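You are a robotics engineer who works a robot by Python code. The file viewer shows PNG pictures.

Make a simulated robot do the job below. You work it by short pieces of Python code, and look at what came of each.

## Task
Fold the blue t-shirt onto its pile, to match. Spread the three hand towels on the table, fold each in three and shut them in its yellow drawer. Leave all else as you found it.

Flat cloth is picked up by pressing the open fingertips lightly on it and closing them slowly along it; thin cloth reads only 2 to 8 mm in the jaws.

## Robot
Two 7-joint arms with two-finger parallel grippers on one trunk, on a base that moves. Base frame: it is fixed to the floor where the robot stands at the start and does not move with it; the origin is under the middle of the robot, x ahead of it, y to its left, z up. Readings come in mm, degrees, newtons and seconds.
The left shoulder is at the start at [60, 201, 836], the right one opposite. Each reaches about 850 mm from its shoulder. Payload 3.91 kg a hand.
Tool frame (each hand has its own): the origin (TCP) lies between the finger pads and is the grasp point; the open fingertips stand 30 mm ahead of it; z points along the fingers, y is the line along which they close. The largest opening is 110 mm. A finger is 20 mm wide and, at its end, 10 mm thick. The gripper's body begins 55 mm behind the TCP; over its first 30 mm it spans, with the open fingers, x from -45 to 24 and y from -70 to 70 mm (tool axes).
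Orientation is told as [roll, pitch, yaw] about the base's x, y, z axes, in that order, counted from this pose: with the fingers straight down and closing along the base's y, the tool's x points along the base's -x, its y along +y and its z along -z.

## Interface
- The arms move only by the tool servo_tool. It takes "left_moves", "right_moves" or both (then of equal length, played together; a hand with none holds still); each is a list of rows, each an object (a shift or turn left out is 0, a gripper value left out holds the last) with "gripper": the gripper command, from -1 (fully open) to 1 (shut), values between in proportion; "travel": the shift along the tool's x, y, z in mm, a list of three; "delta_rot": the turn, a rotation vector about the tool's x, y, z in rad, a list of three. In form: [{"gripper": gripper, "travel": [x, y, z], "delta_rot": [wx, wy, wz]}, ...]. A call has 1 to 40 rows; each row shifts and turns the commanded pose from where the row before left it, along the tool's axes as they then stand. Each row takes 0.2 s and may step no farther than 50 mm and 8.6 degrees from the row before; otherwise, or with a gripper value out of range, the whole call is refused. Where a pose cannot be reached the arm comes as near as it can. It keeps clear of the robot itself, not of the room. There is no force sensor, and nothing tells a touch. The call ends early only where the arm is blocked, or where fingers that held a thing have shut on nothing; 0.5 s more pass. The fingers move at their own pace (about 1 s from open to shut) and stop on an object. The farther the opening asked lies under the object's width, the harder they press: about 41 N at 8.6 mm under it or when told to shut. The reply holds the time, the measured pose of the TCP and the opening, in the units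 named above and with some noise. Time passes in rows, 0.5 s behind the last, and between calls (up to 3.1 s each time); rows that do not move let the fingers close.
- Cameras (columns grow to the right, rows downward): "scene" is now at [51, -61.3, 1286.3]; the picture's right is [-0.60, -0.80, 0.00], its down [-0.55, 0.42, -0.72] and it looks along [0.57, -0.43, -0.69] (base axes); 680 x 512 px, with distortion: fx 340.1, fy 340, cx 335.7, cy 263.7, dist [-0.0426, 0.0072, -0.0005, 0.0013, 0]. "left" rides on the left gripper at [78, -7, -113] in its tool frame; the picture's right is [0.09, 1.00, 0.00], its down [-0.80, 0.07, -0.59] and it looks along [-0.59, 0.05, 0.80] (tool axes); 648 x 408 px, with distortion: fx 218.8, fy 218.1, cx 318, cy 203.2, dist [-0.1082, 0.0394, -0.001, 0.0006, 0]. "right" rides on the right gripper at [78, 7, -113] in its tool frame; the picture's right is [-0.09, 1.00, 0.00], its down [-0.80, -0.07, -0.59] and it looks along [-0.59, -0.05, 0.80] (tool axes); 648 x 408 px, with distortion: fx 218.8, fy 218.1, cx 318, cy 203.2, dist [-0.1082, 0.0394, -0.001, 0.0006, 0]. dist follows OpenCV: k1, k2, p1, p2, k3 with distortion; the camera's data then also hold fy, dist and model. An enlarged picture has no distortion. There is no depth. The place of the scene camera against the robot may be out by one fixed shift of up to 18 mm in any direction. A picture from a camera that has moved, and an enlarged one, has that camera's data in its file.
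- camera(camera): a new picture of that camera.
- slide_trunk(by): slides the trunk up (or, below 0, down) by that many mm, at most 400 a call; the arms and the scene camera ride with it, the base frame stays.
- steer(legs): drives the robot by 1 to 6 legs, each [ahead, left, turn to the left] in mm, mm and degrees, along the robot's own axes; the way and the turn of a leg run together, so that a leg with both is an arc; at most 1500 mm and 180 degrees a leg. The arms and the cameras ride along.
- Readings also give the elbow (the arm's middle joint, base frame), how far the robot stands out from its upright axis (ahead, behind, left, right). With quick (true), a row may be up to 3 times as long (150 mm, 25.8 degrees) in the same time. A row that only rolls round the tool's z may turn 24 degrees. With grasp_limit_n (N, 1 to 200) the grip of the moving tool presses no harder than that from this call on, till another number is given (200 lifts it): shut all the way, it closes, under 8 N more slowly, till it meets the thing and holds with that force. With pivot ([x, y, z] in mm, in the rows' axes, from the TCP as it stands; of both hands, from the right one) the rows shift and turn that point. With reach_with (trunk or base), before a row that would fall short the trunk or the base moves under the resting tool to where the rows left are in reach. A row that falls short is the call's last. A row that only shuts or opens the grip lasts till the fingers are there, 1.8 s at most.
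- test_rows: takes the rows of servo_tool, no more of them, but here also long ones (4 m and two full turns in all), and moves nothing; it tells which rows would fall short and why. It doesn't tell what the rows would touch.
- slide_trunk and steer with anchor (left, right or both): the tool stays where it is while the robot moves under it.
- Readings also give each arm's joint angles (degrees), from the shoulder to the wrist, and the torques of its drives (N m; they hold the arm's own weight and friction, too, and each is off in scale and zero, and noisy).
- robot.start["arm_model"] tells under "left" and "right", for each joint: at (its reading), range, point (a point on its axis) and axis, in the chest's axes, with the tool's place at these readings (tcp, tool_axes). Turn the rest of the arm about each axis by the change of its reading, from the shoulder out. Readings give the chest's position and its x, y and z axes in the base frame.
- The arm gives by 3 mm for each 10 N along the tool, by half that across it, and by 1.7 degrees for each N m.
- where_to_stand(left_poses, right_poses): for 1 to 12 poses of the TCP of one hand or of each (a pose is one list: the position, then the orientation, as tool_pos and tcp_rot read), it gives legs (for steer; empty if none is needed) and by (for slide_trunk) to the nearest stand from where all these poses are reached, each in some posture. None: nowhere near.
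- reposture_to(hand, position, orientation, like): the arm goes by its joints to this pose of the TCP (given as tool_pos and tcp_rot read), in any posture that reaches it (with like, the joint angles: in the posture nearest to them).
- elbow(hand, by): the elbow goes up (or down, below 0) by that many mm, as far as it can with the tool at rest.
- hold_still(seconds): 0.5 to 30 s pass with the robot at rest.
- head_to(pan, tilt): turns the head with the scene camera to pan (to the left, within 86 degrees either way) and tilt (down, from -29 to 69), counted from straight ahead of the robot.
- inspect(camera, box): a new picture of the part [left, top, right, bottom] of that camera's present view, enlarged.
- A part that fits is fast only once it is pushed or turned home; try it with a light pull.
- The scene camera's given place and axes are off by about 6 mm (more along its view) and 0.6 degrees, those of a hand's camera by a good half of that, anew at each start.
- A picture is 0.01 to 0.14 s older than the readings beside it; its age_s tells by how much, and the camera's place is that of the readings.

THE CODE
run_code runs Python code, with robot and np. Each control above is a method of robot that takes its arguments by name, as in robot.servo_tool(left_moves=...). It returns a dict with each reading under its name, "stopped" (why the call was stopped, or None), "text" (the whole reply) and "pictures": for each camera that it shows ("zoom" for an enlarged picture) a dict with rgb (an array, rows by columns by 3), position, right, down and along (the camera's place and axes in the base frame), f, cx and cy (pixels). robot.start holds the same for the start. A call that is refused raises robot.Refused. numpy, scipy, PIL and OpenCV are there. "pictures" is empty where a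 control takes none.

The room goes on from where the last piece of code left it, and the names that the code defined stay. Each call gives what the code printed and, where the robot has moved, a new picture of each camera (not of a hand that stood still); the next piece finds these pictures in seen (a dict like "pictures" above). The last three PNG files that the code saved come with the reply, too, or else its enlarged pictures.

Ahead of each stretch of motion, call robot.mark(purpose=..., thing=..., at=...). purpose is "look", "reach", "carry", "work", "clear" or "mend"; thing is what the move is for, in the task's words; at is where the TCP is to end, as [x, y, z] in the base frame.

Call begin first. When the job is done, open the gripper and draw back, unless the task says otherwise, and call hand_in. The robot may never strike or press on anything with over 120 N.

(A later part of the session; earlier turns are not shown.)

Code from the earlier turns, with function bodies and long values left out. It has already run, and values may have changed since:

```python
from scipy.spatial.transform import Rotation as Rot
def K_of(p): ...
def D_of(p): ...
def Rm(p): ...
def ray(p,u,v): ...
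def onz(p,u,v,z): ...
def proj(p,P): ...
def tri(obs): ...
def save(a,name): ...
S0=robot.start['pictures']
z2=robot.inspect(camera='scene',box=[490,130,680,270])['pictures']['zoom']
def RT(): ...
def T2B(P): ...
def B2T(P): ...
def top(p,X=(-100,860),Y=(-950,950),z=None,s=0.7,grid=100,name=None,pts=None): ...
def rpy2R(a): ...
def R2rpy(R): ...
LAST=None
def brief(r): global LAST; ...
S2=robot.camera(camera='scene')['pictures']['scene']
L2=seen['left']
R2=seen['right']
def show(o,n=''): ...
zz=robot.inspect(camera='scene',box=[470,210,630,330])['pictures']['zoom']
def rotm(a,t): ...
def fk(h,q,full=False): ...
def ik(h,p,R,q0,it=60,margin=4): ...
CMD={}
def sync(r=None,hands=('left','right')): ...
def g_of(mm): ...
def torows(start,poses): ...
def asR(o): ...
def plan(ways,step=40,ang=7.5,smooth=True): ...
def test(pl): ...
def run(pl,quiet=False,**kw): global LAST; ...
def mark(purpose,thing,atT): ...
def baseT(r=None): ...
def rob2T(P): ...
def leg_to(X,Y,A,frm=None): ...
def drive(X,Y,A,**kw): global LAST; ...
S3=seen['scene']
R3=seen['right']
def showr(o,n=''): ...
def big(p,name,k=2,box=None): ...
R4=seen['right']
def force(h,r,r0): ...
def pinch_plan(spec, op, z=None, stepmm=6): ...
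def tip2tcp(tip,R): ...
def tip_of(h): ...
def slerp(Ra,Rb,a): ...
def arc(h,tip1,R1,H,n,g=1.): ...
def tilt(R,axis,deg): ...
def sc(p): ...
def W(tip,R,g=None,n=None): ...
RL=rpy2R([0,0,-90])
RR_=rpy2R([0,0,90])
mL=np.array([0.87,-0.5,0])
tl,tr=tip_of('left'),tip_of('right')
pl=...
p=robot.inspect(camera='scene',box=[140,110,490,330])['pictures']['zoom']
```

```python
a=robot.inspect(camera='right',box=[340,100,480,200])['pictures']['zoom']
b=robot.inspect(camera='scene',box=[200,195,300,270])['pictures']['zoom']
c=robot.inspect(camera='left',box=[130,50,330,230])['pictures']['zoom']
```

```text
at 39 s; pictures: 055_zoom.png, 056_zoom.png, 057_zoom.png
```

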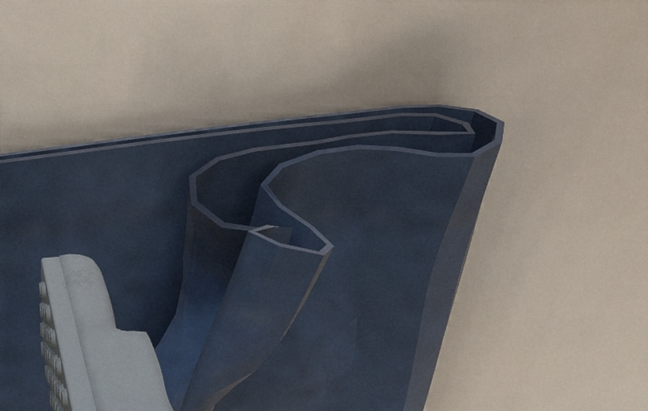

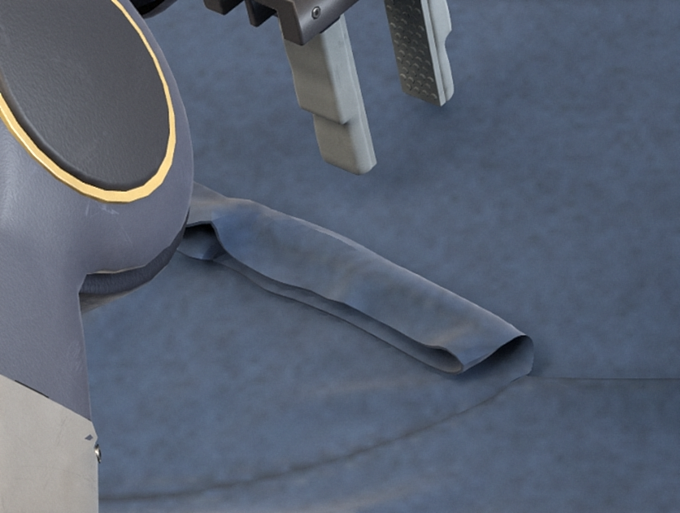

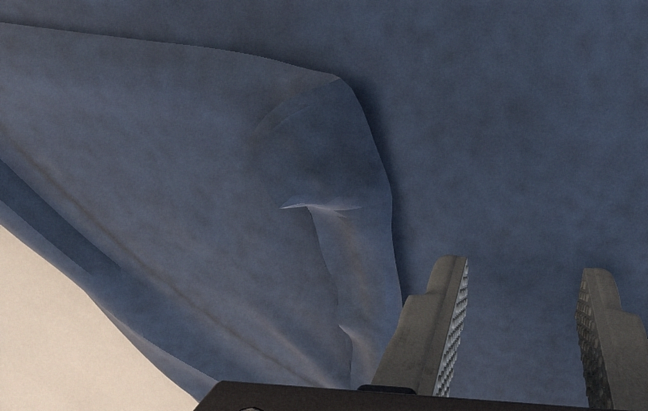

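```python
RS=rpy2R([0,0,-30])
pl=plan({'left':[W([420,550,870],rpy2R([0,0,-95]),g_of(55)),W([355,570,862],RS,g_of(65)),W([346,576,828],RS,None,3),W([432,527,826.5],RS,None,6),W([445,530,880],rpy2R([0,0,-45]),g_of(55))],
         'right':[W([335,92,872],RR_,g_of(25)),W([272,90,866],RR_,g_of(14)),W([268,90,833],RR_,None,3),W([350,90,828],RR_,None,6),W([375,90,880],RR_,g_of(40))]},step=25)
test(pl)
mark('mend','blue t-shirt',pl['left'][-1][0])
r=run(pl)
p=robot.inspect(camera='scene',box=[140,110,490,330])['pictures']['zoom']
top(sc(p),X=(100,800),Y=(0,850),z=823,s=1.2,grid=50,name='b.png')
```

```text
left 25 every row is in reach
right 25 every row is in reach
left T [444.8 530.4 909.1] rpyT [  0.    0.3 -45.1] open 55.0 q [-2.1, 67.9, -5.6, 46.2, -16.4, 66.9, -38.6] elbT [ 157.   562.1 1239. ]
right T [374.7  89.7 910.2] rpyT [ 0.2 -0.1 89.9] open 39.8 q [3.9, 54.4, 0.3, 71.5, -24.8, 55.4, -79.1] elbT [ 119.7   41.5 1294. ]
base T [-213.3  328.5] -0.1 out [720.0, 290.0, 290.0, 350.0] chest z 1115.4 t 44.9 stopped None
err {'left': array([-0.2,  0.4, -0.9]), 'right': array([-0.3, -0.3,  0.2])}
at 45 s; pictures: scene, right, left, b.png
```

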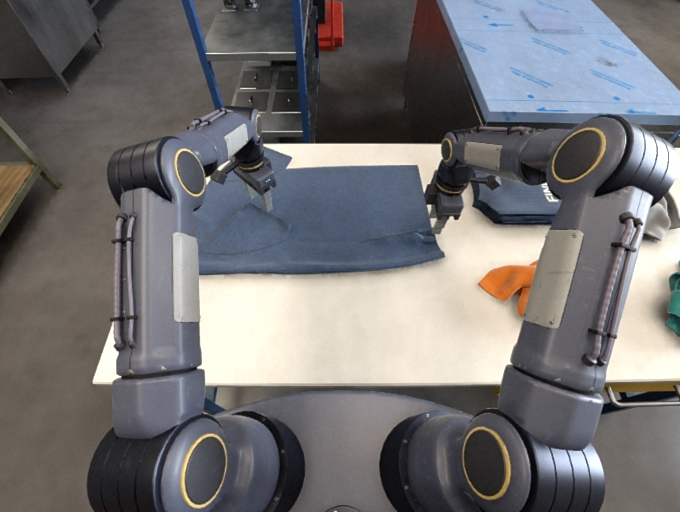

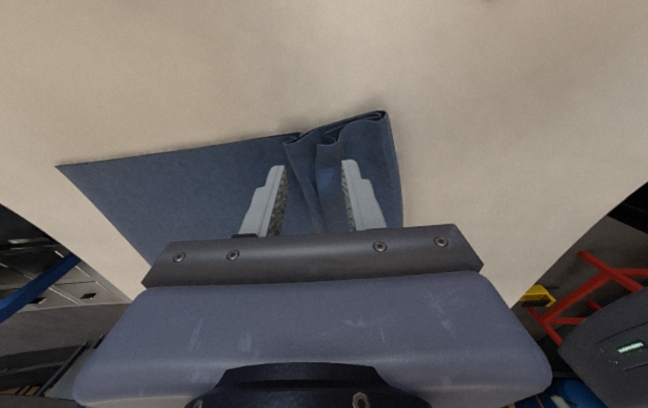

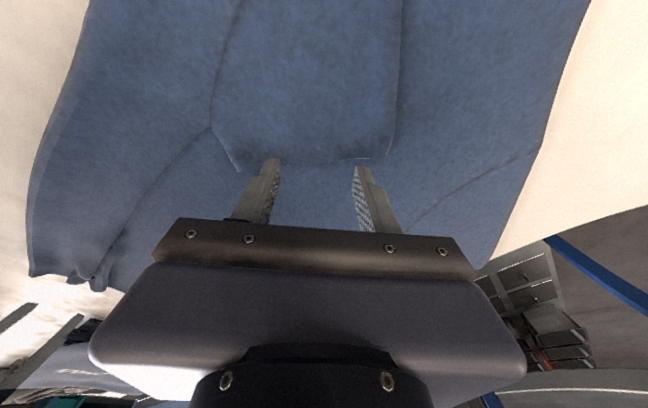

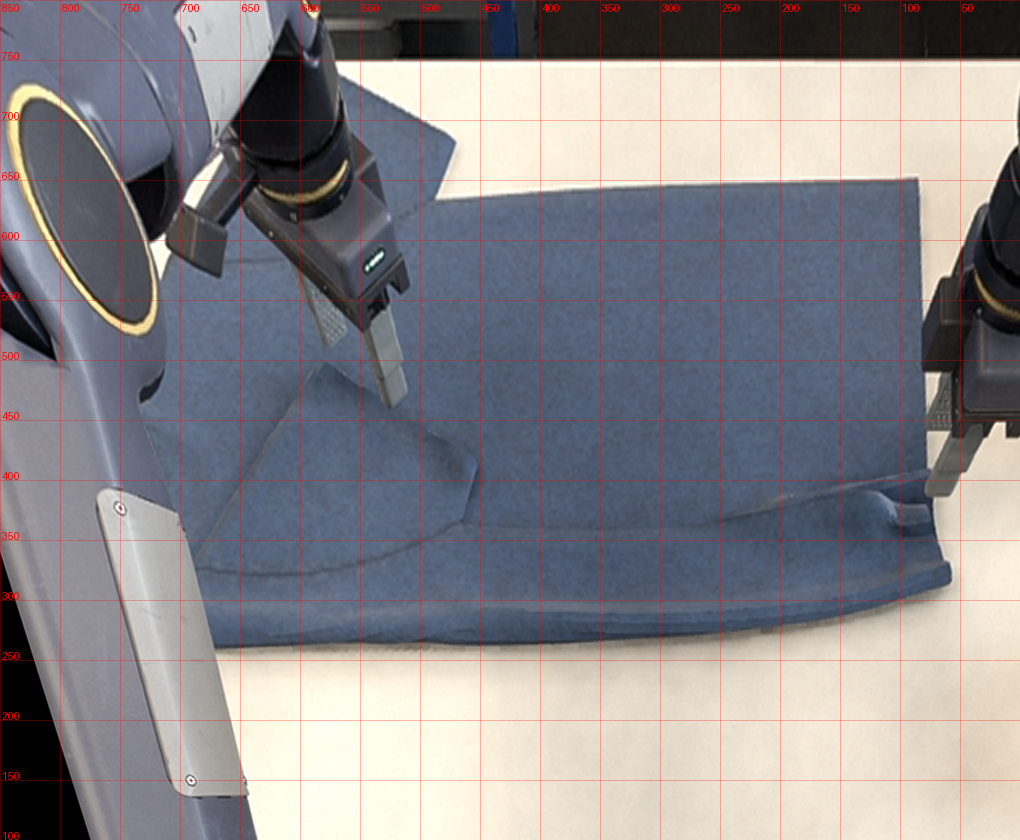

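```python
a=robot.inspect(camera='right',box=[260,95,420,195])['pictures']['zoom']
b=robot.inspect(camera='scene',box=[370,200,470,290])['pictures']['zoom']
top(seen['left'],X=(200,800),Y=(400,850),z=823,s=1.2,grid=50,name='c.png')
save(a['rgb'],'a.png');save(b['rgb'],'b.png')
```

```text
at 45 s; pictures: c.png, a.png, b.png
```

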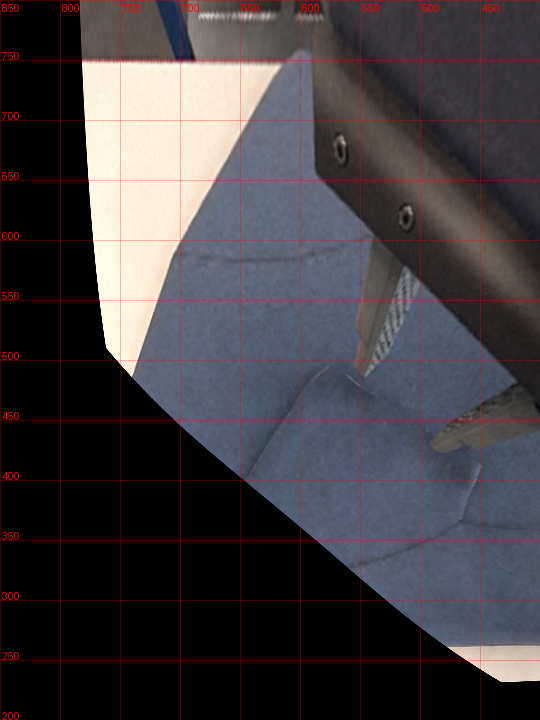

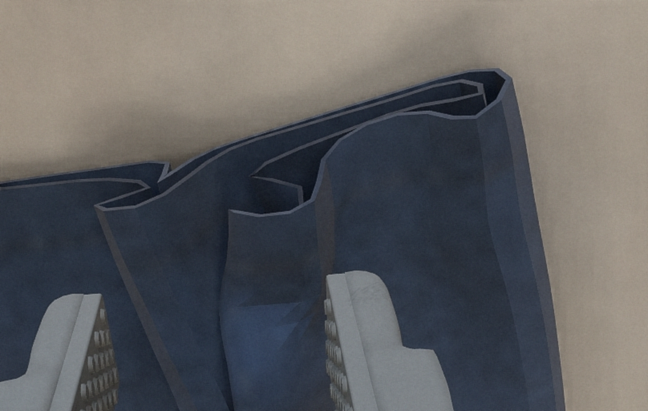

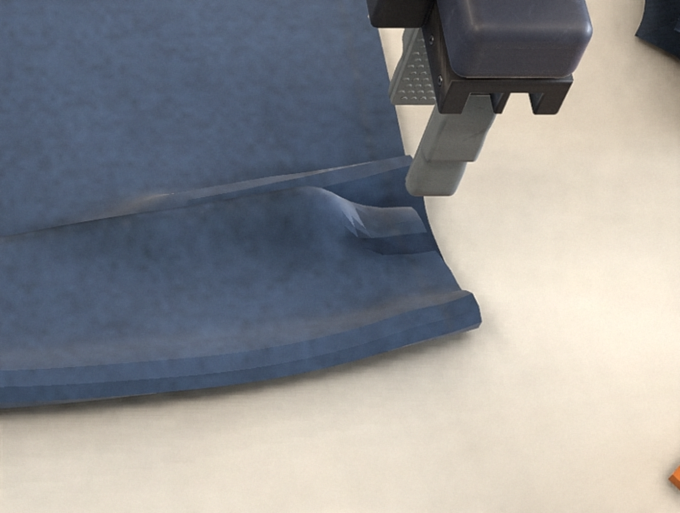

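```python
pl=plan({'right':[W([340,80,860],RR_,g_of(12)),W([337,80,823.5],RR_,None,4),W([337,80,823.5],RR_,None,1),W([268,86,823.5],RR_,None,8),W([268,86,823.5],RR_,None,1),W([272,86,875],RR_,None,3)]},step=25)
mark('mend','blue t-shirt',[268,86,854])
r=run(pl)
p=robot.inspect(camera='scene',box=[140,110,490,330])['pictures']['zoom']
top(sc(p),X=(100,800),Y=(0,850),z=823,s=1.2,grid=50,name='b.png')
```

```text
left T [444.8 530.3 909.3] rpyT [  0.    0.2 -45.1] open 55.0 q [-2.1, 68.0, -5.6, 46.1, -16.4, 66.9, -38.6] elbT [ 157.   562.1 1239. ]
right T [271.6  86.7 905.9] rpyT [ 0.2 -0.1 89.9] open 12.0 q [3.4, 42.1, -2.6, 98.2, -28.1, 41.3, -73.4] elbT [  71.8   27.3 1347. ]
base T [-213.3  328.5] -0.1 out [720.0, 290.0, 290.0, 360.0] chest z 1115.4 t 49.1 stopped None
err {'right': array([-0.4,  0.7,  0.9])}
at 49 s; pictures: scene, right, b.png
```

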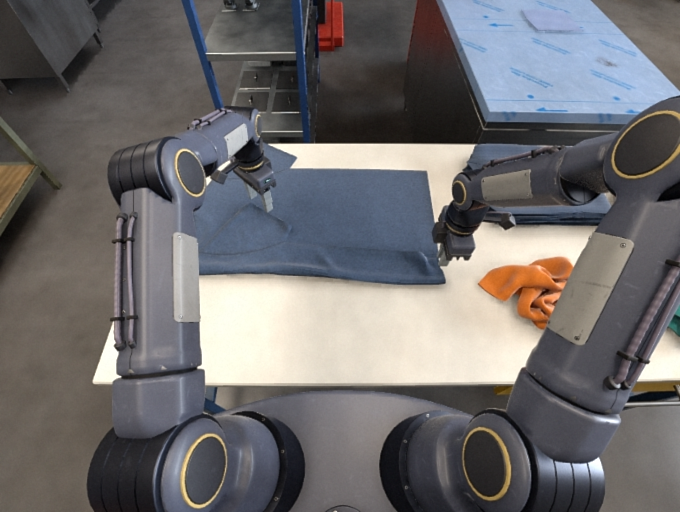

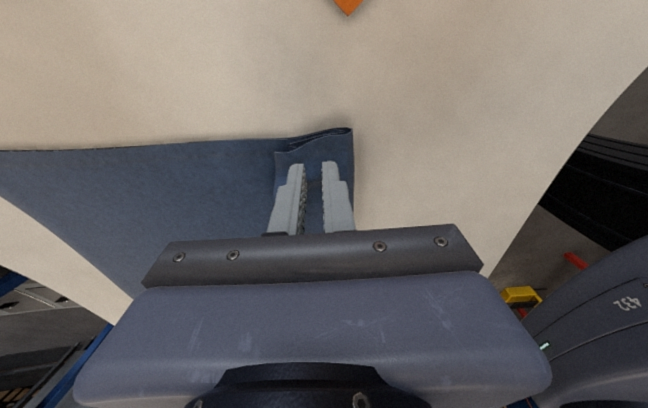

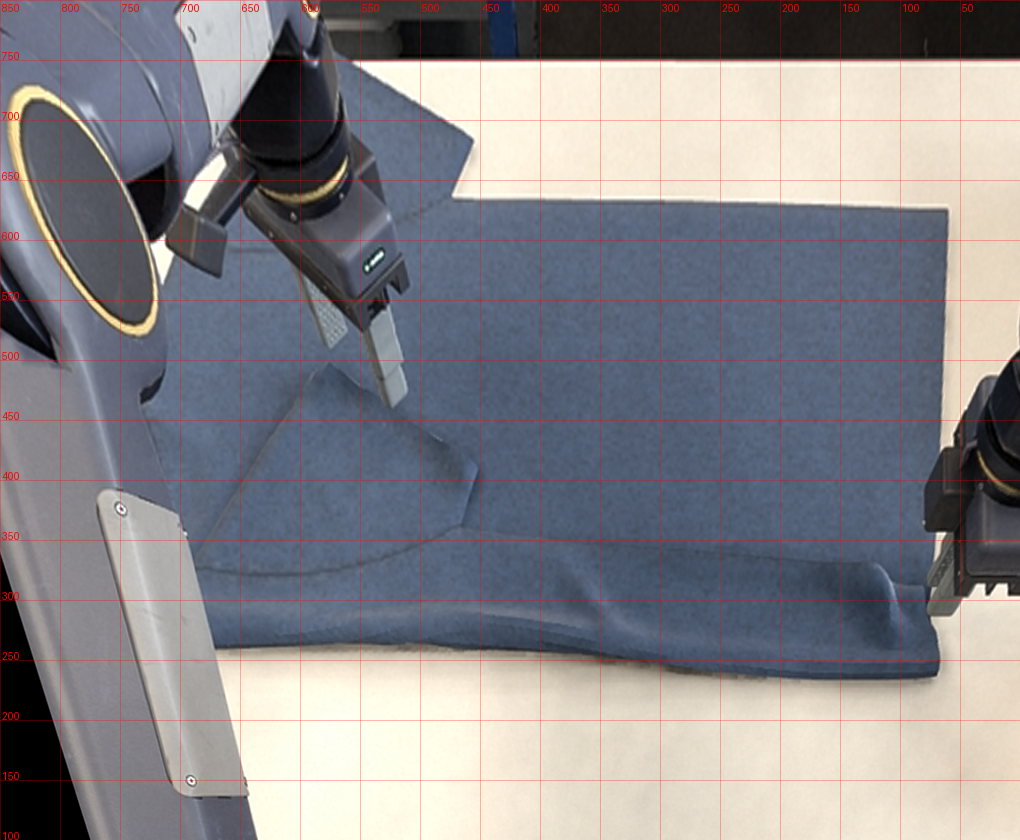

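```python
for q in[(231,374),(226,312),(580,368),(165,312)]: print(q,B2T(onz(S3,*q,20)))
show([(S3,231,372),(S2,243,402),(L2,409,156)],'left foot')
show([(S3,581,366),(L2,130,37),(R2,190,98)],'right foot')
show([(S3,478,327),(S2,461,417)],'drawer front bottom left')
big(S3,'a.png',3,(120,280,680,400));big(S0['scene'],'b.png',2,(0,220,560,512))
```

```text
(231, 374) [ 36.1 788.3  20. ]
(226, 312) [334.5 858.5  20. ]
(580, 368) [  47.9 -778.3   20. ]
(165, 312) [ 334.2 1161.6   20. ]
left foot [ 39.  786.5  46.9] [4.9, 9.7, 11.6] base [838.3 513.5  46.9]
right foot [  76.3 -845.2  -70.9] [7.0, 13.3, 6.5] base [  380.5 -1053.1   -70.9]
drawer front bottom left [ 12.6 -81.7 629. ] [0.9, 0.9] base [ 550.6 -306.1  629. ]
at 49 s; pictures: a.png, b.png
```

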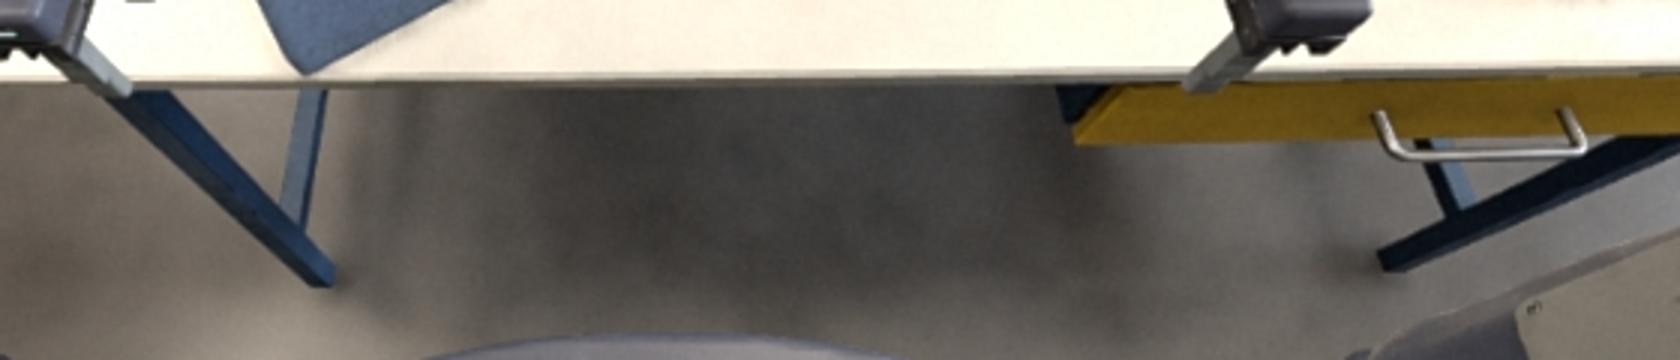

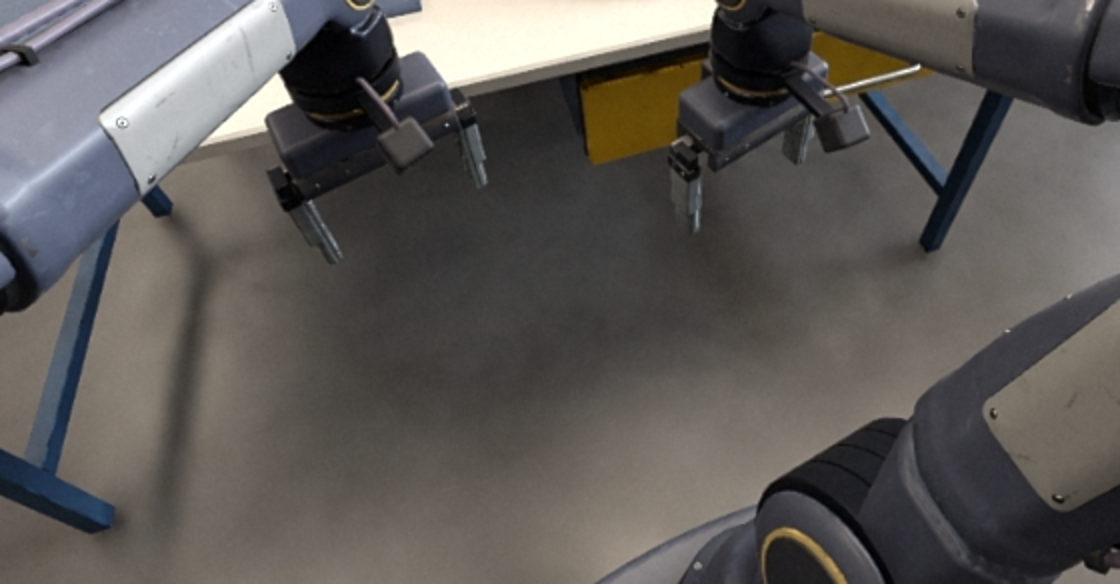

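```python
mark('reach','blue t-shirt',[688,530,939])
r=robot.slide_trunk(by=28);brief(r);sync(r)
drive(28,335,0)
p=robot.inspect(camera='scene',box=[140,150,540,420])['pictures']['zoom']
top(sc(p),X=(150,850),Y=(0,850),z=823,s=1.2,grid=50,name='b.png')
```

```text
left T [445.4 529.7 936.9] rpyT [  0.    0.2 -45.1] open 55.0 q [-2.1, 68.1, -5.5, 46.0, -16.4, 66.9, -38.6] elbT [ 157.3  561.2 1267. ]
right T [272.   86.1 933.4] rpyT [ 0.2 -0.1 89.9] open 12.0 q [2.7, 42.2, -3.6, 98.2, -27.2, 41.0, -74.2] elbT [  71.8   30.5 1375. ]
base T [-213.3  328.5] -0.1 out [720.0, 290.0, 290.0, 360.0] chest z 1143.6 t 50.1 stopped None
left T [689.1 543.5 937.3] rpyT [ -0.    0.3 -44.6] open 55.0 q [-2.1, 68.0, -5.5, 46.1, -16.4, 67.0, -38.6] elbT [ 401.   573.5 1267. ]
right T [519.4  98.2 933.4] rpyT [ 0.2 -0.1 90.4] open 12.0 q [2.7, 42.2, -3.6, 98.2, -27.2, 41.1, -74.2] elbT [ 320.2   41.1 1375. ]
base T [ 28.9 334.2] 0.7 out [720.0, 290.0, 290.0, 360.0] chest z 1143.6 t 52.3 stopped None
at 52 s; pictures: scene, right, left, b.png
```

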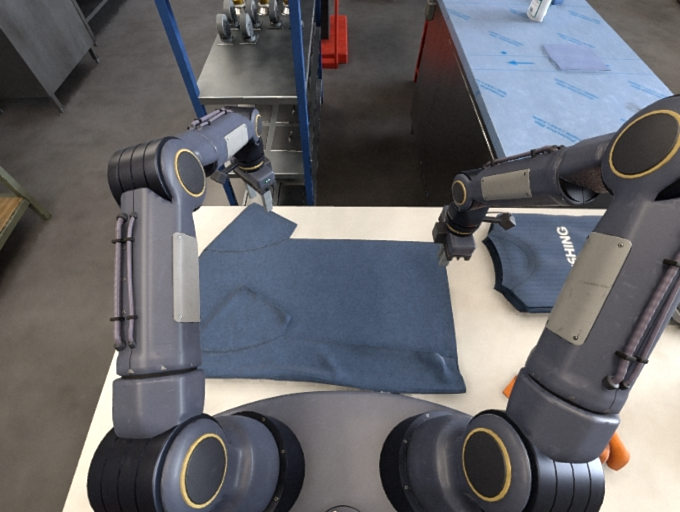

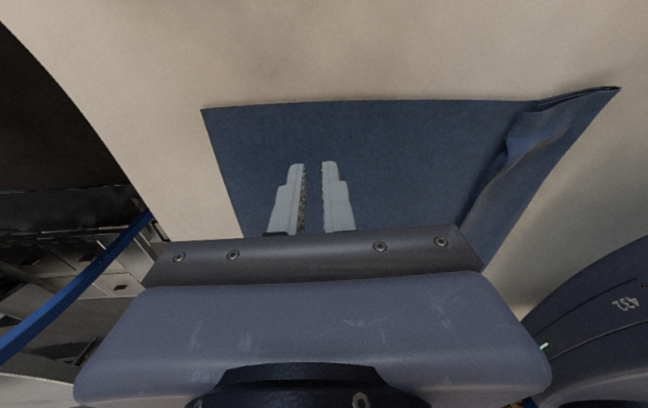

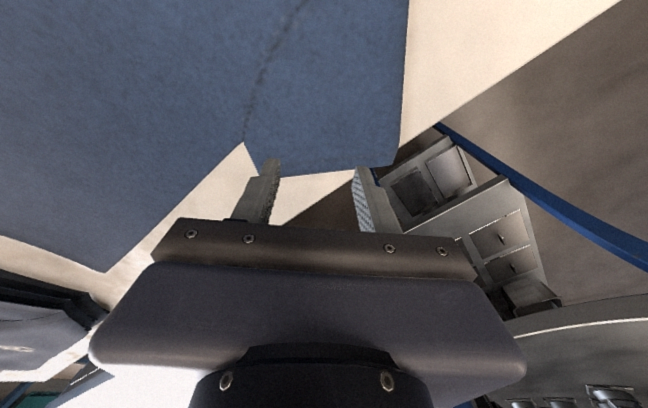

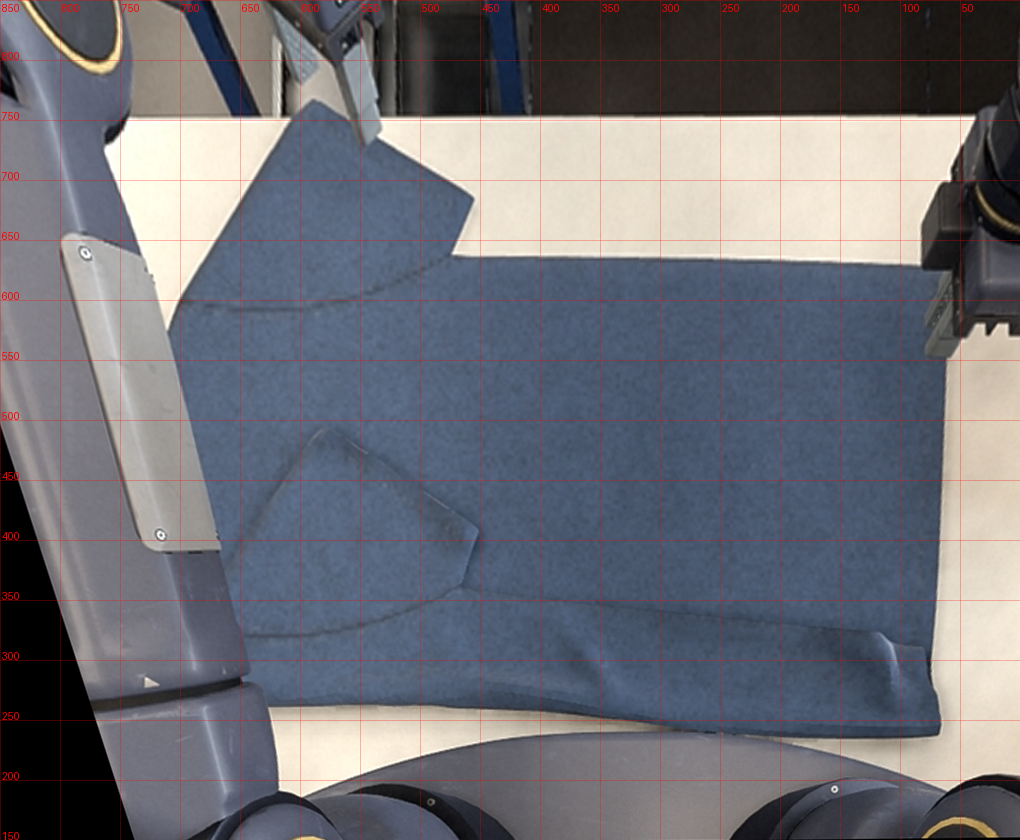

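```python
nL=np.array([-0.851,0.525,0]);eL=np.array([739,542,0.]);nR=np.array([-1.,0,0]);eR=np.array([626,82,0.])
OP=30
cL=eL+nL*(7+OP/2);cR=eR+nR*(7+OP/2)
pl=plan({'left':[(cL+[-8,0,895],[0,0,-110],g_of(OP)),(cL+[0,0,866],[0,0,-121.7],g_of(OP))],'right':[(cR+[-10,0,895],[0,0,90],g_of(OP)),(cR+[0,0,866],[0,0,90],g_of(OP))]},step=30)
test(pl)
mark('reach','blue t-shirt',cL+[0,0,851])
r=run(pl)
L=robot.camera(camera='left')['pictures']['left'];R=robot.camera(camera='right')['pictures']['right']
def fingerpts(c,n,op):
    t=np.array([-n[1],n[0],0]);return [c+n*s*d+t*w for s in(-1,1) for d in(op/2,op/2+10) for w in(-10,10)]
def near(p,c,name,z=822,pts=None,half=80): top(p,X=(int(c[0]-half),int(c[0]+half)),Y=(int(c[1]-half),int(c[1]+half)),z=z,s=240/half,grid=20,name=name,pts=pts)
near(L,cL,'a.png',pts=fingerpts(cL,nL,OP));near(R,cR,'b.png',pts=fingerpts(cR,nR,OP))
```

```text
left 11 every row is in reach
right 11 every row is in reach
left T [719.9 553.5 866. ] rpyT [   0.2    0.  -121.9] open 30.0 q [4.4, 82.8, 6.0, 27.1, -27.4, 70.7, -117.0] elbT [ 422.3  579.2 1175. ]
right T [603.7  81.9 865.6] rpyT [ 0.3 -0.2 89.9] open 29.8 q [7.8, 59.6, -1.8, 74.8, -25.7, 45.7, -79.8] elbT [ 381.9   41.8 1291. ]
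base T [ 29.  334.2] 0.7 out [750.0, 290.0, 310.0, 360.0] chest z 1143.7 t 55.0 stopped None
err {'left': array([-0.4, -0. ,  0. ]), 'right': array([-0.3, -0.1, -0.4])}
at 55 s; pictures: scene, right, left, a.png, b.png
```

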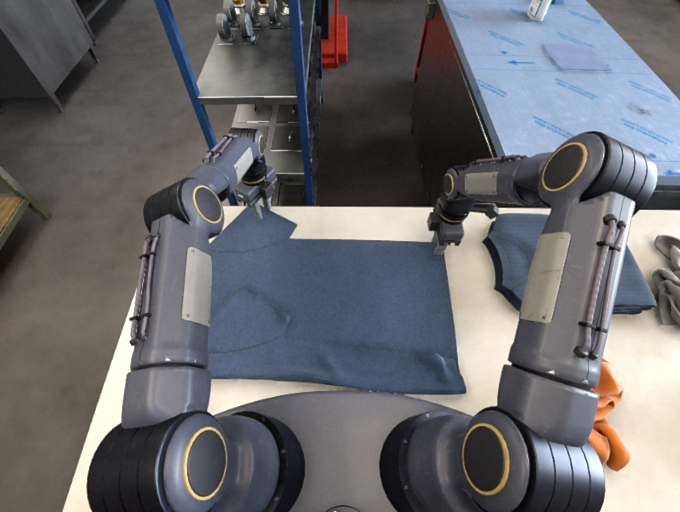

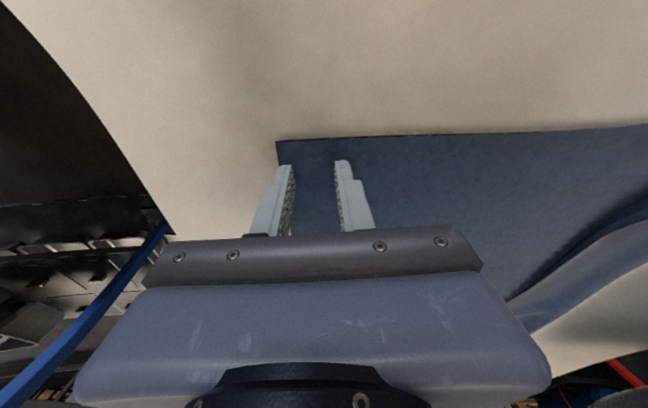

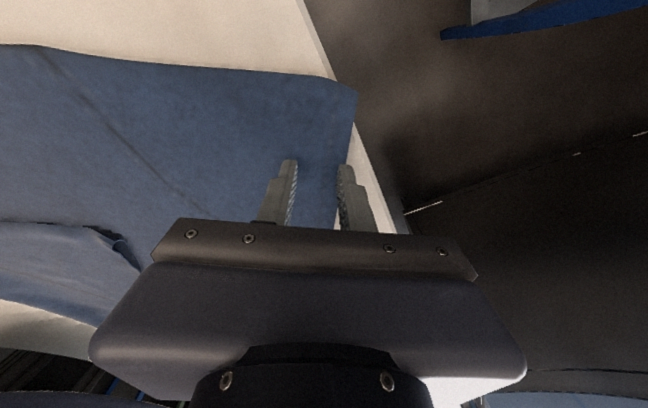

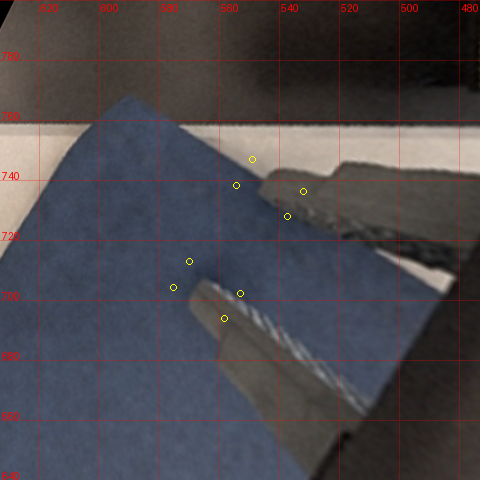

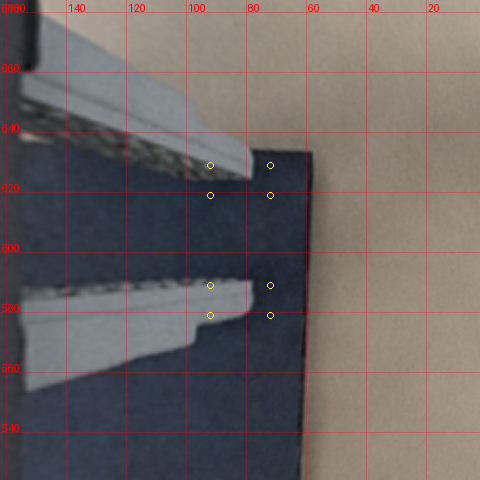

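```python
cR=cR+[5,-3,0]
r=run(plan({'left':[(cL+[0,0,850.3],None,None,4)],'right':[(cR+[0,0,850.3],None,None,4)]}))
mark('work','blue t-shirt',cL+nL*13+[0,0,851])
r=run(pinch_plan({'left':nL*13,'right':nR*13},OP,850.3))
```

```text
left T [720.3 553.6 852.4] rpyT [   0.4    0.  -121.8] open 30.0 q [4.8, 84.8, 5.9, 25.3, -27.4, 70.1, -117.3] elbT [ 422.9  577.2 1163. ]
right T [609.3  79.1 852.4] rpyT [ 0.3 -0.2 89.8] open 29.8 q [8.6, 62.0, -1.7, 72.3, -25.8, 45.6, -80.4] elbT [ 388.5   40.7 1278. ]
base T [ 28.9 334.2] 0.7 out [750.0, 290.0, 310.0, 370.0] chest z 1143.8 t 56.1 stopped None
err {'left': array([0. , 0. , 2.1]), 'right': array([0.3, 0.1, 2.1])}
left T [710.1 560.3 852.3] rpyT [   0.4    0.  -121.6] open 3.4 q [5.7, 81.3, 5.6, 32.4, -27.6, 66.6, -116.1] elbT [ 419.9  589.9 1181. ]
right T [597.3  79.2 852.7] rpyT [-0.2 -0.1 90. ] open 2.9 q [8.3, 60.2, -2.4, 76.4, -26.5, 42.8, -79.5] elbT [ 383.5   40.2 1287. ]
base T [ 29.  334.2] 0.7 out [740.0, 290.0, 320.0, 360.0] chest z 1143.7 t 57.8 stopped None
err {'left': array([ 0.9, -0.1,  2. ]), 'right': array([1.3, 0.2, 2.4])}
at 58 s; pictures: scene, right, left
```

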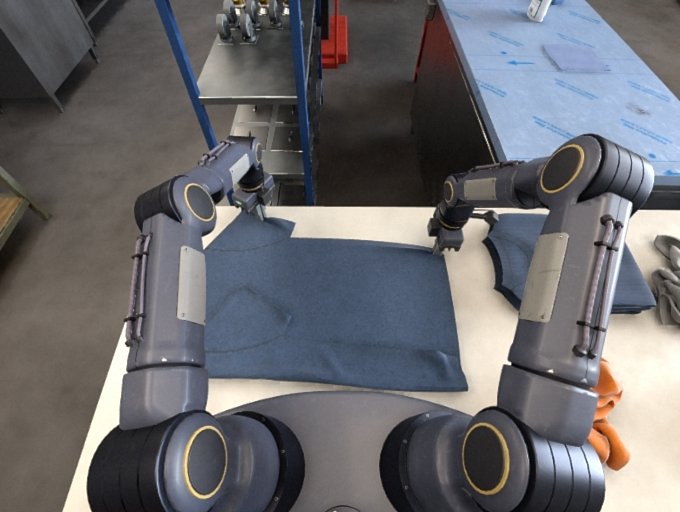

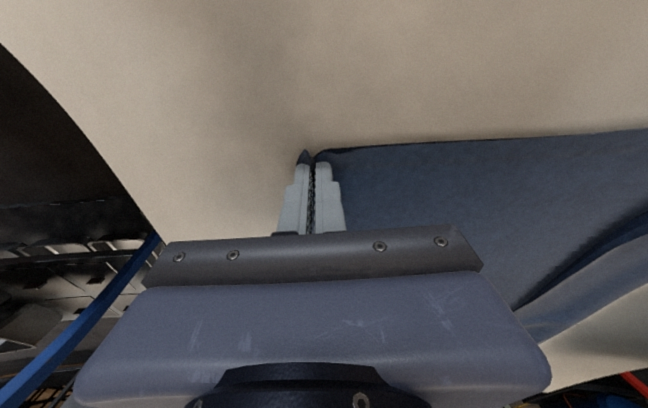

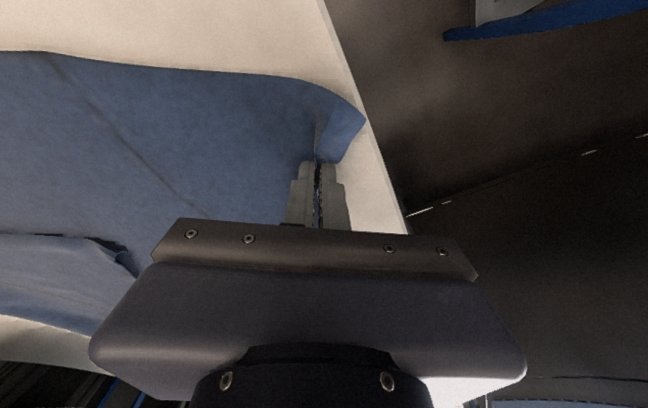

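```python
pl=plan({'left':[W([640,563,884],rpy2R([0,0,-108])),W([540,568,927],RL),W([445,571,890],rpy2R([0,0,-73])),W([388,571,845],rpy2R([0,0,-60]))],
         'right':[W([565,80,848],RR_),W([522,81,862],RR_),W([482,82,852],RR_),W([456,82,836],RR_)]},step=22)
test(pl)
mark('work','blue t-shirt',pl['left'][-1][0])
r=run(pl)
p=robot.inspect(camera='scene',box=[140,150,540,420])['pictures']['zoom']
top(sc(p),X=(150,850),Y=(0,850),z=823,s=1.2,grid=50,name='b.png')
```

```text
left 19 every row is in reach
right 19 every row is in reach
left T [387.8 571.3 874.9] rpyT [  0.   0. -60.] open 3.6 q [-8.0, 43.6, -20.8, 124.0, -26.1, 12.9, -42.3] elbT [ 318.5  592.4 1385. ]
right T [456.2  82.4 866.7] rpyT [-0.1  0.  90. ] open 2.4 q [4.2, 45.9, -9.9, 110.4, -33.0, 23.5, -70.0] elbT [ 335.4   39.5 1359. ]
base T [ 29.  334.2] 0.7 out [480.0, 290.0, 320.0, 360.0] chest z 1143.6 t 62.1 stopped None
err {'left': array([-0.2,  0.3, -0.1]), 'right': array([0.2, 0.4, 0.7])}
at 62 s; pictures: scene, right, left, b.png
```

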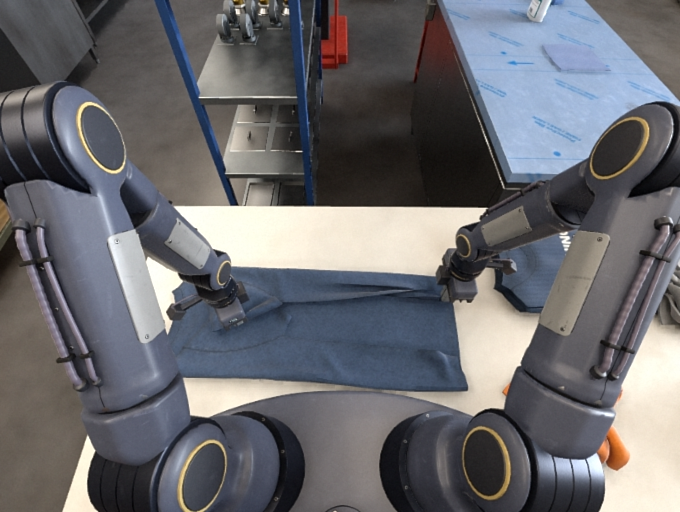

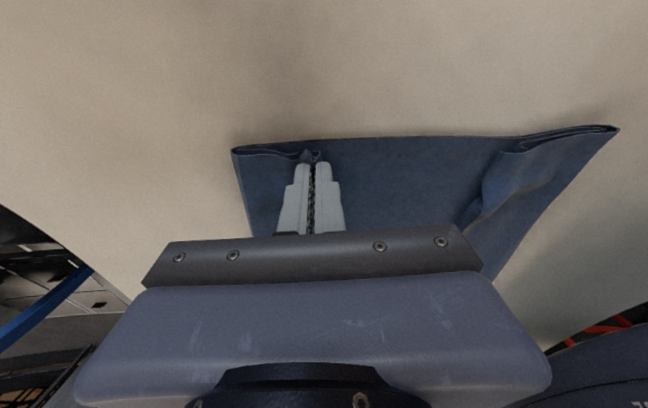

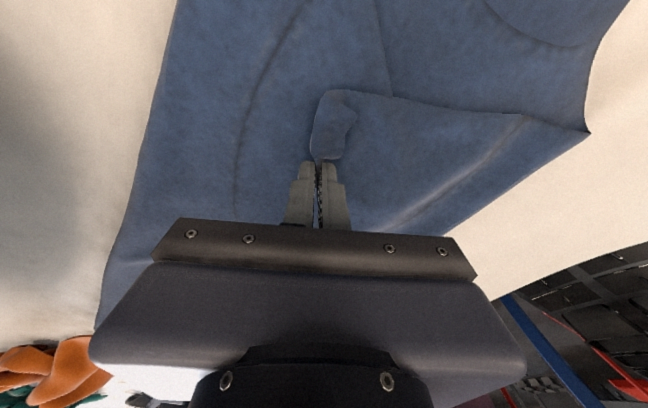

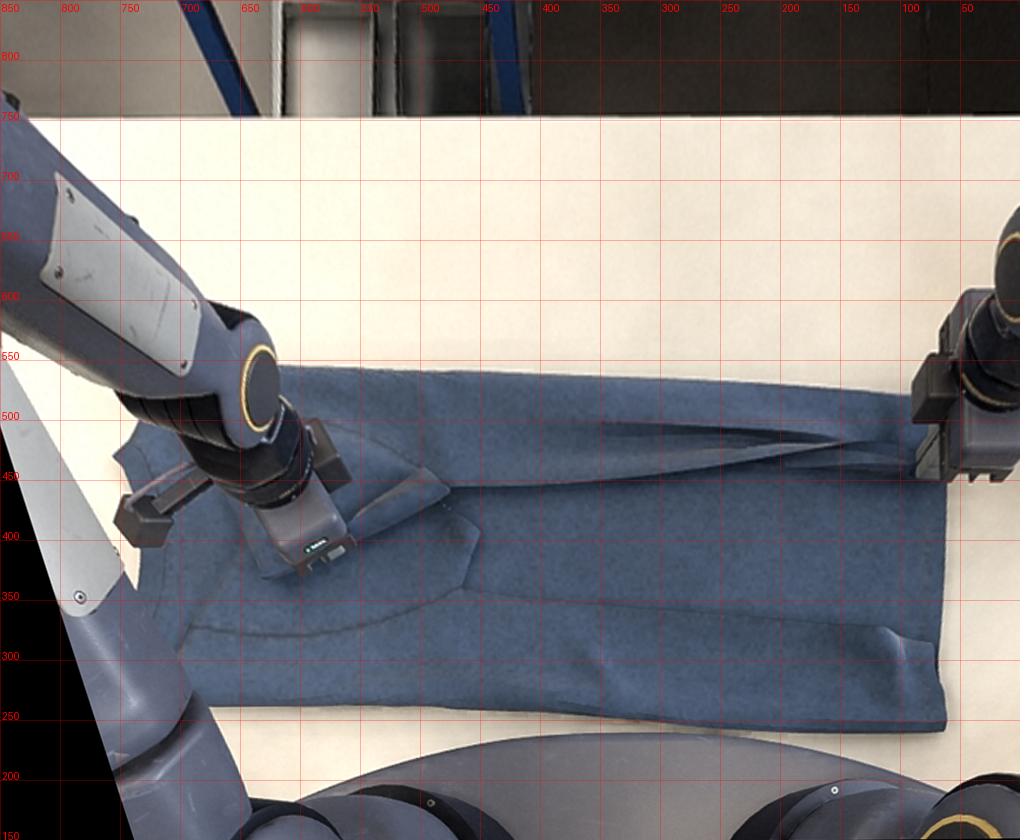

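```python
mL=np.array([-0.866,-0.5,0]);RLf=CMD['left'][1]
tl=np.array([372,569,836.]);tr=np.array([444,82,832.])
pl=plan({'left':[W(tl,RLf,None,3),W(tl+mL*12,RLf,g_of(26),4),W(tl+mL*55,RLf,None,6),W(tl+mL*60+[0,0,45],RLf,g_of(40),3)],
         'right':[W(tr,RR_,None,3),W(tr+[-12,0,0],RR_,g_of(26),4),W(tr+[-55,0,0],RR_,None,6),W(tr+[-58,0,45],RR_,g_of(40),3)]},step=22)
test(pl)
mark('clear','blue t-shirt',pl['left'][-1][0])
r=run(pl)
p=robot.inspect(camera='scene',box=[140,200,500,420])['pictures']['zoom']
top(sc(p),X=(150,650),Y=(0,850),z=823,s=1.2,grid=50,name='b.png');save(p['rgb'],'a.png')
```

```text
left 16 every row is in reach
right 16 every row is in reach
left T [319.7 539.2 911.3] rpyT [ -0.1   0.1 -60.1] open 39.8 q [-22.8, 36.7, -28.1, 138.4, -24.5, 9.0, -36.9] elbT [ 274.6  558.5 1425. ]
right T [385.3  81.8 907.7] rpyT [ 0.1 -0.1 90.2] open 40.1 q [0.2, 34.3, -14.1, 125.7, -35.6, 20.3, -67.7] elbT [ 283.8   40.  1406. ]
base T [ 28.9 334.2] 0.7 out [410.0, 290.0, 290.0, 360.0] chest z 1143.6 t 65.9 stopped None
err {'left': array([-0.4,  0.2,  0.3]), 'right': array([-0.7, -0.2,  0.7])}
at 66 s; pictures: scene, right, left, b.png, a.png
```

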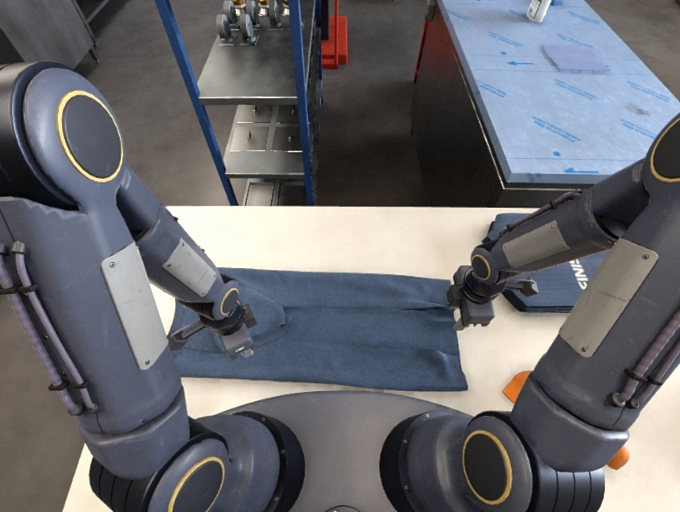

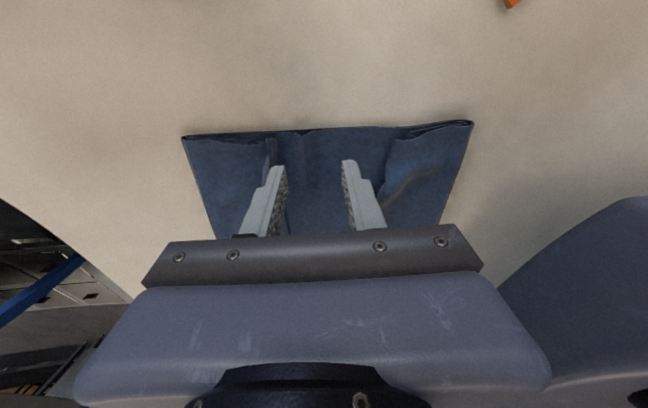

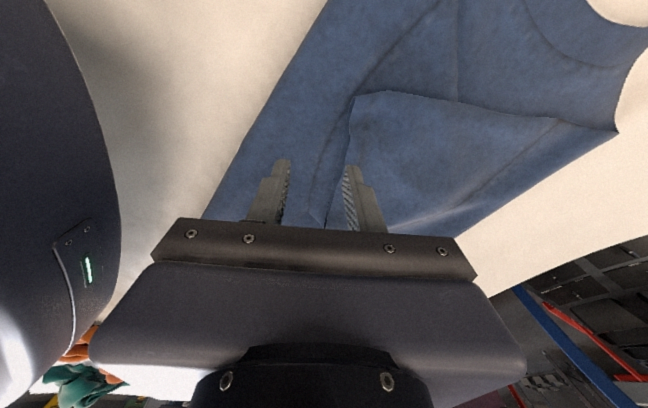

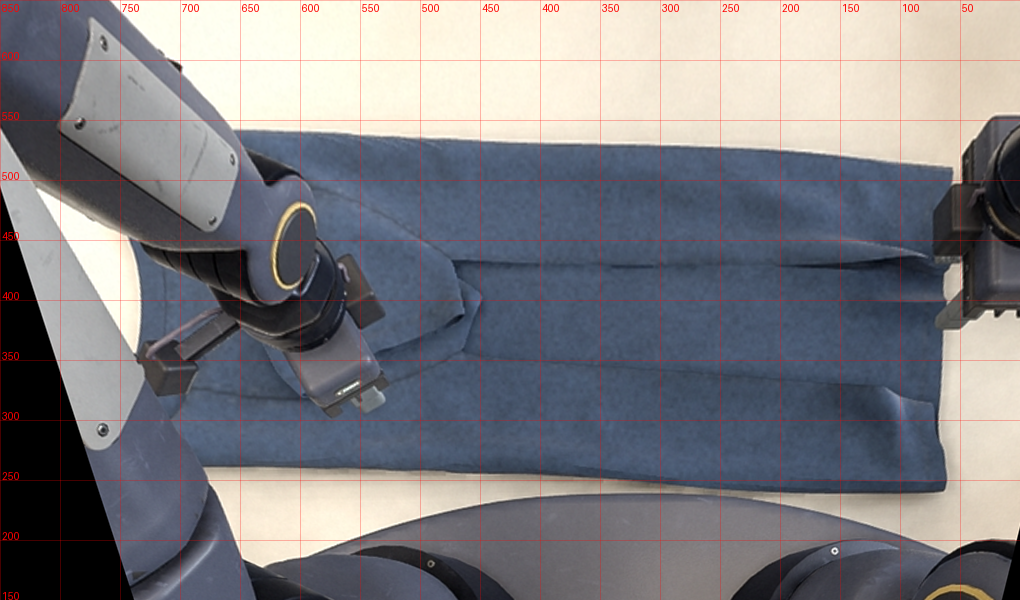

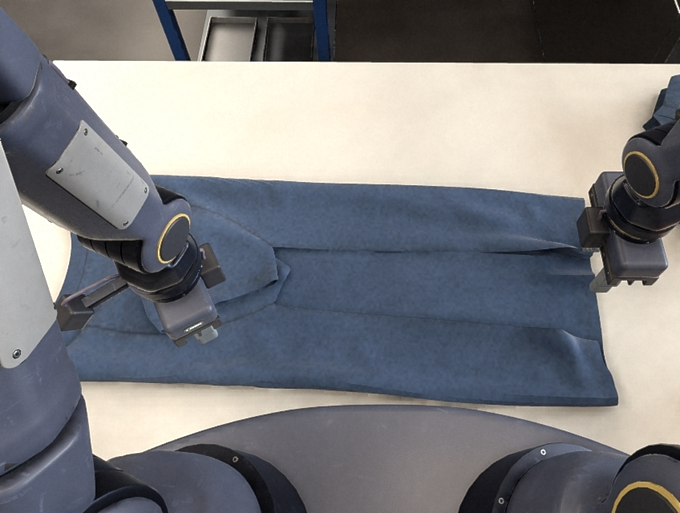

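```python
R5=seen['right'];L5=seen['left'];S5=seen['scene'];B5=(baseT(),LAST['chest position'][2])
big(R5,'a.png',3,(430,150,648,408));big(R3,'b.png',3,(400,130,648,408));big(R4,'c.png',3,(430,150,648,408))
import os;print(sorted(os.listdir('.'))[-12:])
```

```text
['.link', '.mark', '.new', '.shown', 'a.png', 'b.png', 'c.png', 'now.json', 'pics', 'printed.txt', 't0.png', 't1.png']
at 66 s; pictures: a.png, b.png, c.png
```

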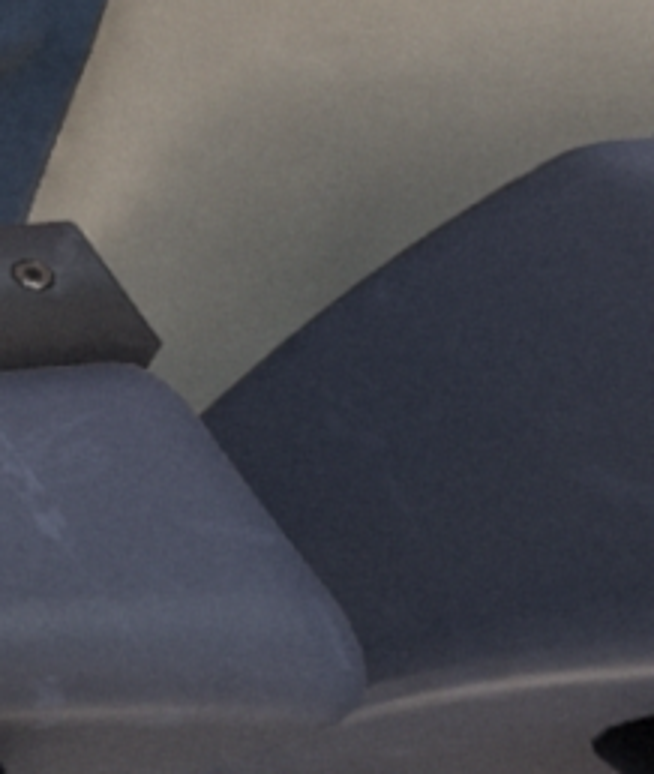

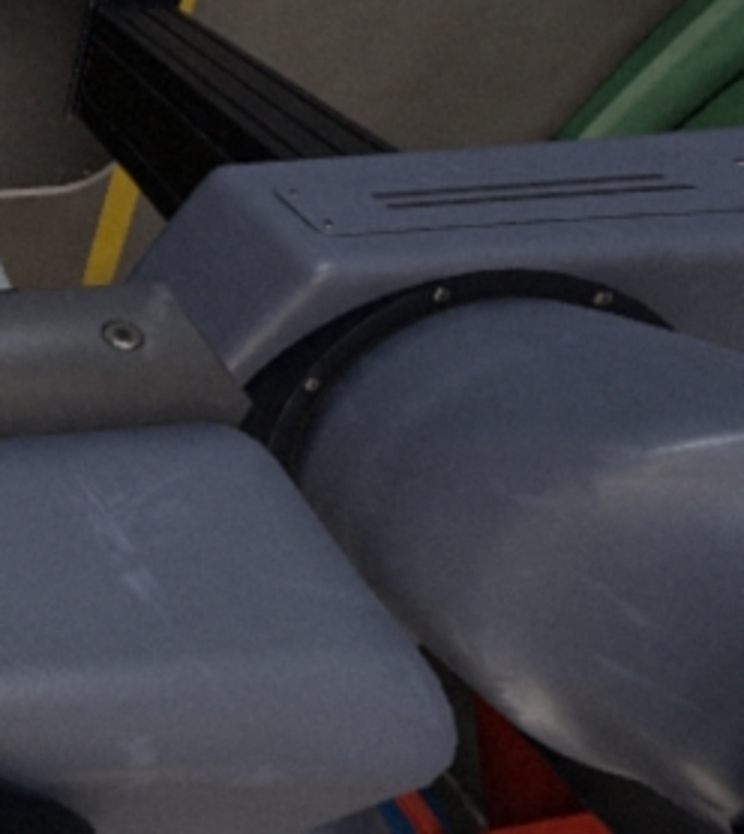

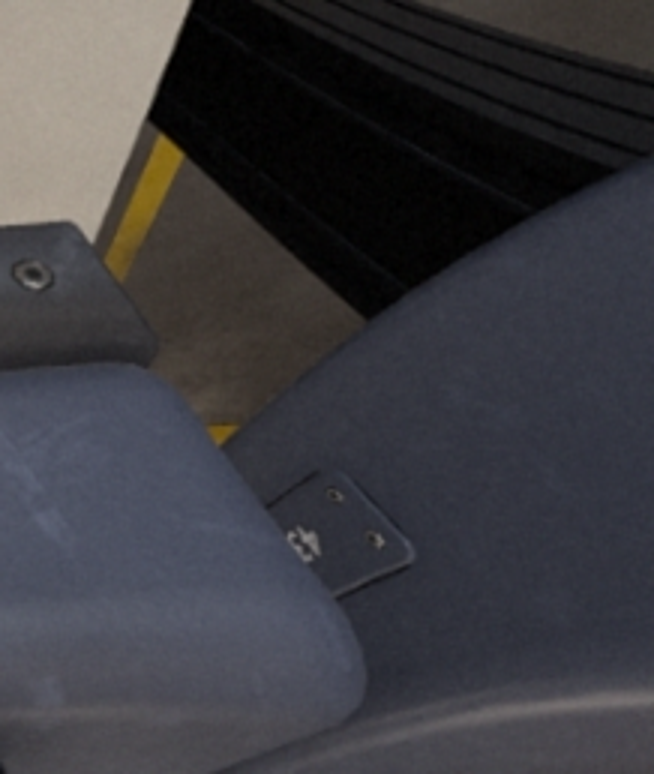

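```python
def torob(p,b,a,cz):
    q=dict(p);M=Rot.from_euler('z',-a,degrees=True).as_matrix()@RT().T
    q['position']=Rot.from_euler('z',-a,degrees=True).as_matrix()@(B2T(p['position'])-np.r_[b,cz])
    for k in('right','down','along'): q[k]=M@np.array(p[k])
    return q
A=torob(R5,B5[0][0],B5[0][1],B5[1]);Bq=torob(R3,np.array([-396.6,324.6]),-0.3,1115.3)
print(tri([(A,430+575/3,150+147/3),(Bq,400+222/3,130+166/3)]))
show([(z2,228,326),(zz,160,397)],'orange top a');show([(z2,360,338),(zz,300,412)],'orange top b')
```

```text
(array([ 124.3, -222.5, -253. ]), [0.9, 0.9])
orange top a [ 223.2 -124.2  896.6] [6.3, 6.3] base [ 738.5 -410.2  896.6]
orange top b [ 255.4 -209.4  887.7] [2.6, 2.6] base [ 743.4 -501.2  887.7]
at 66 s; pictures: none, as the robot has not moved
```

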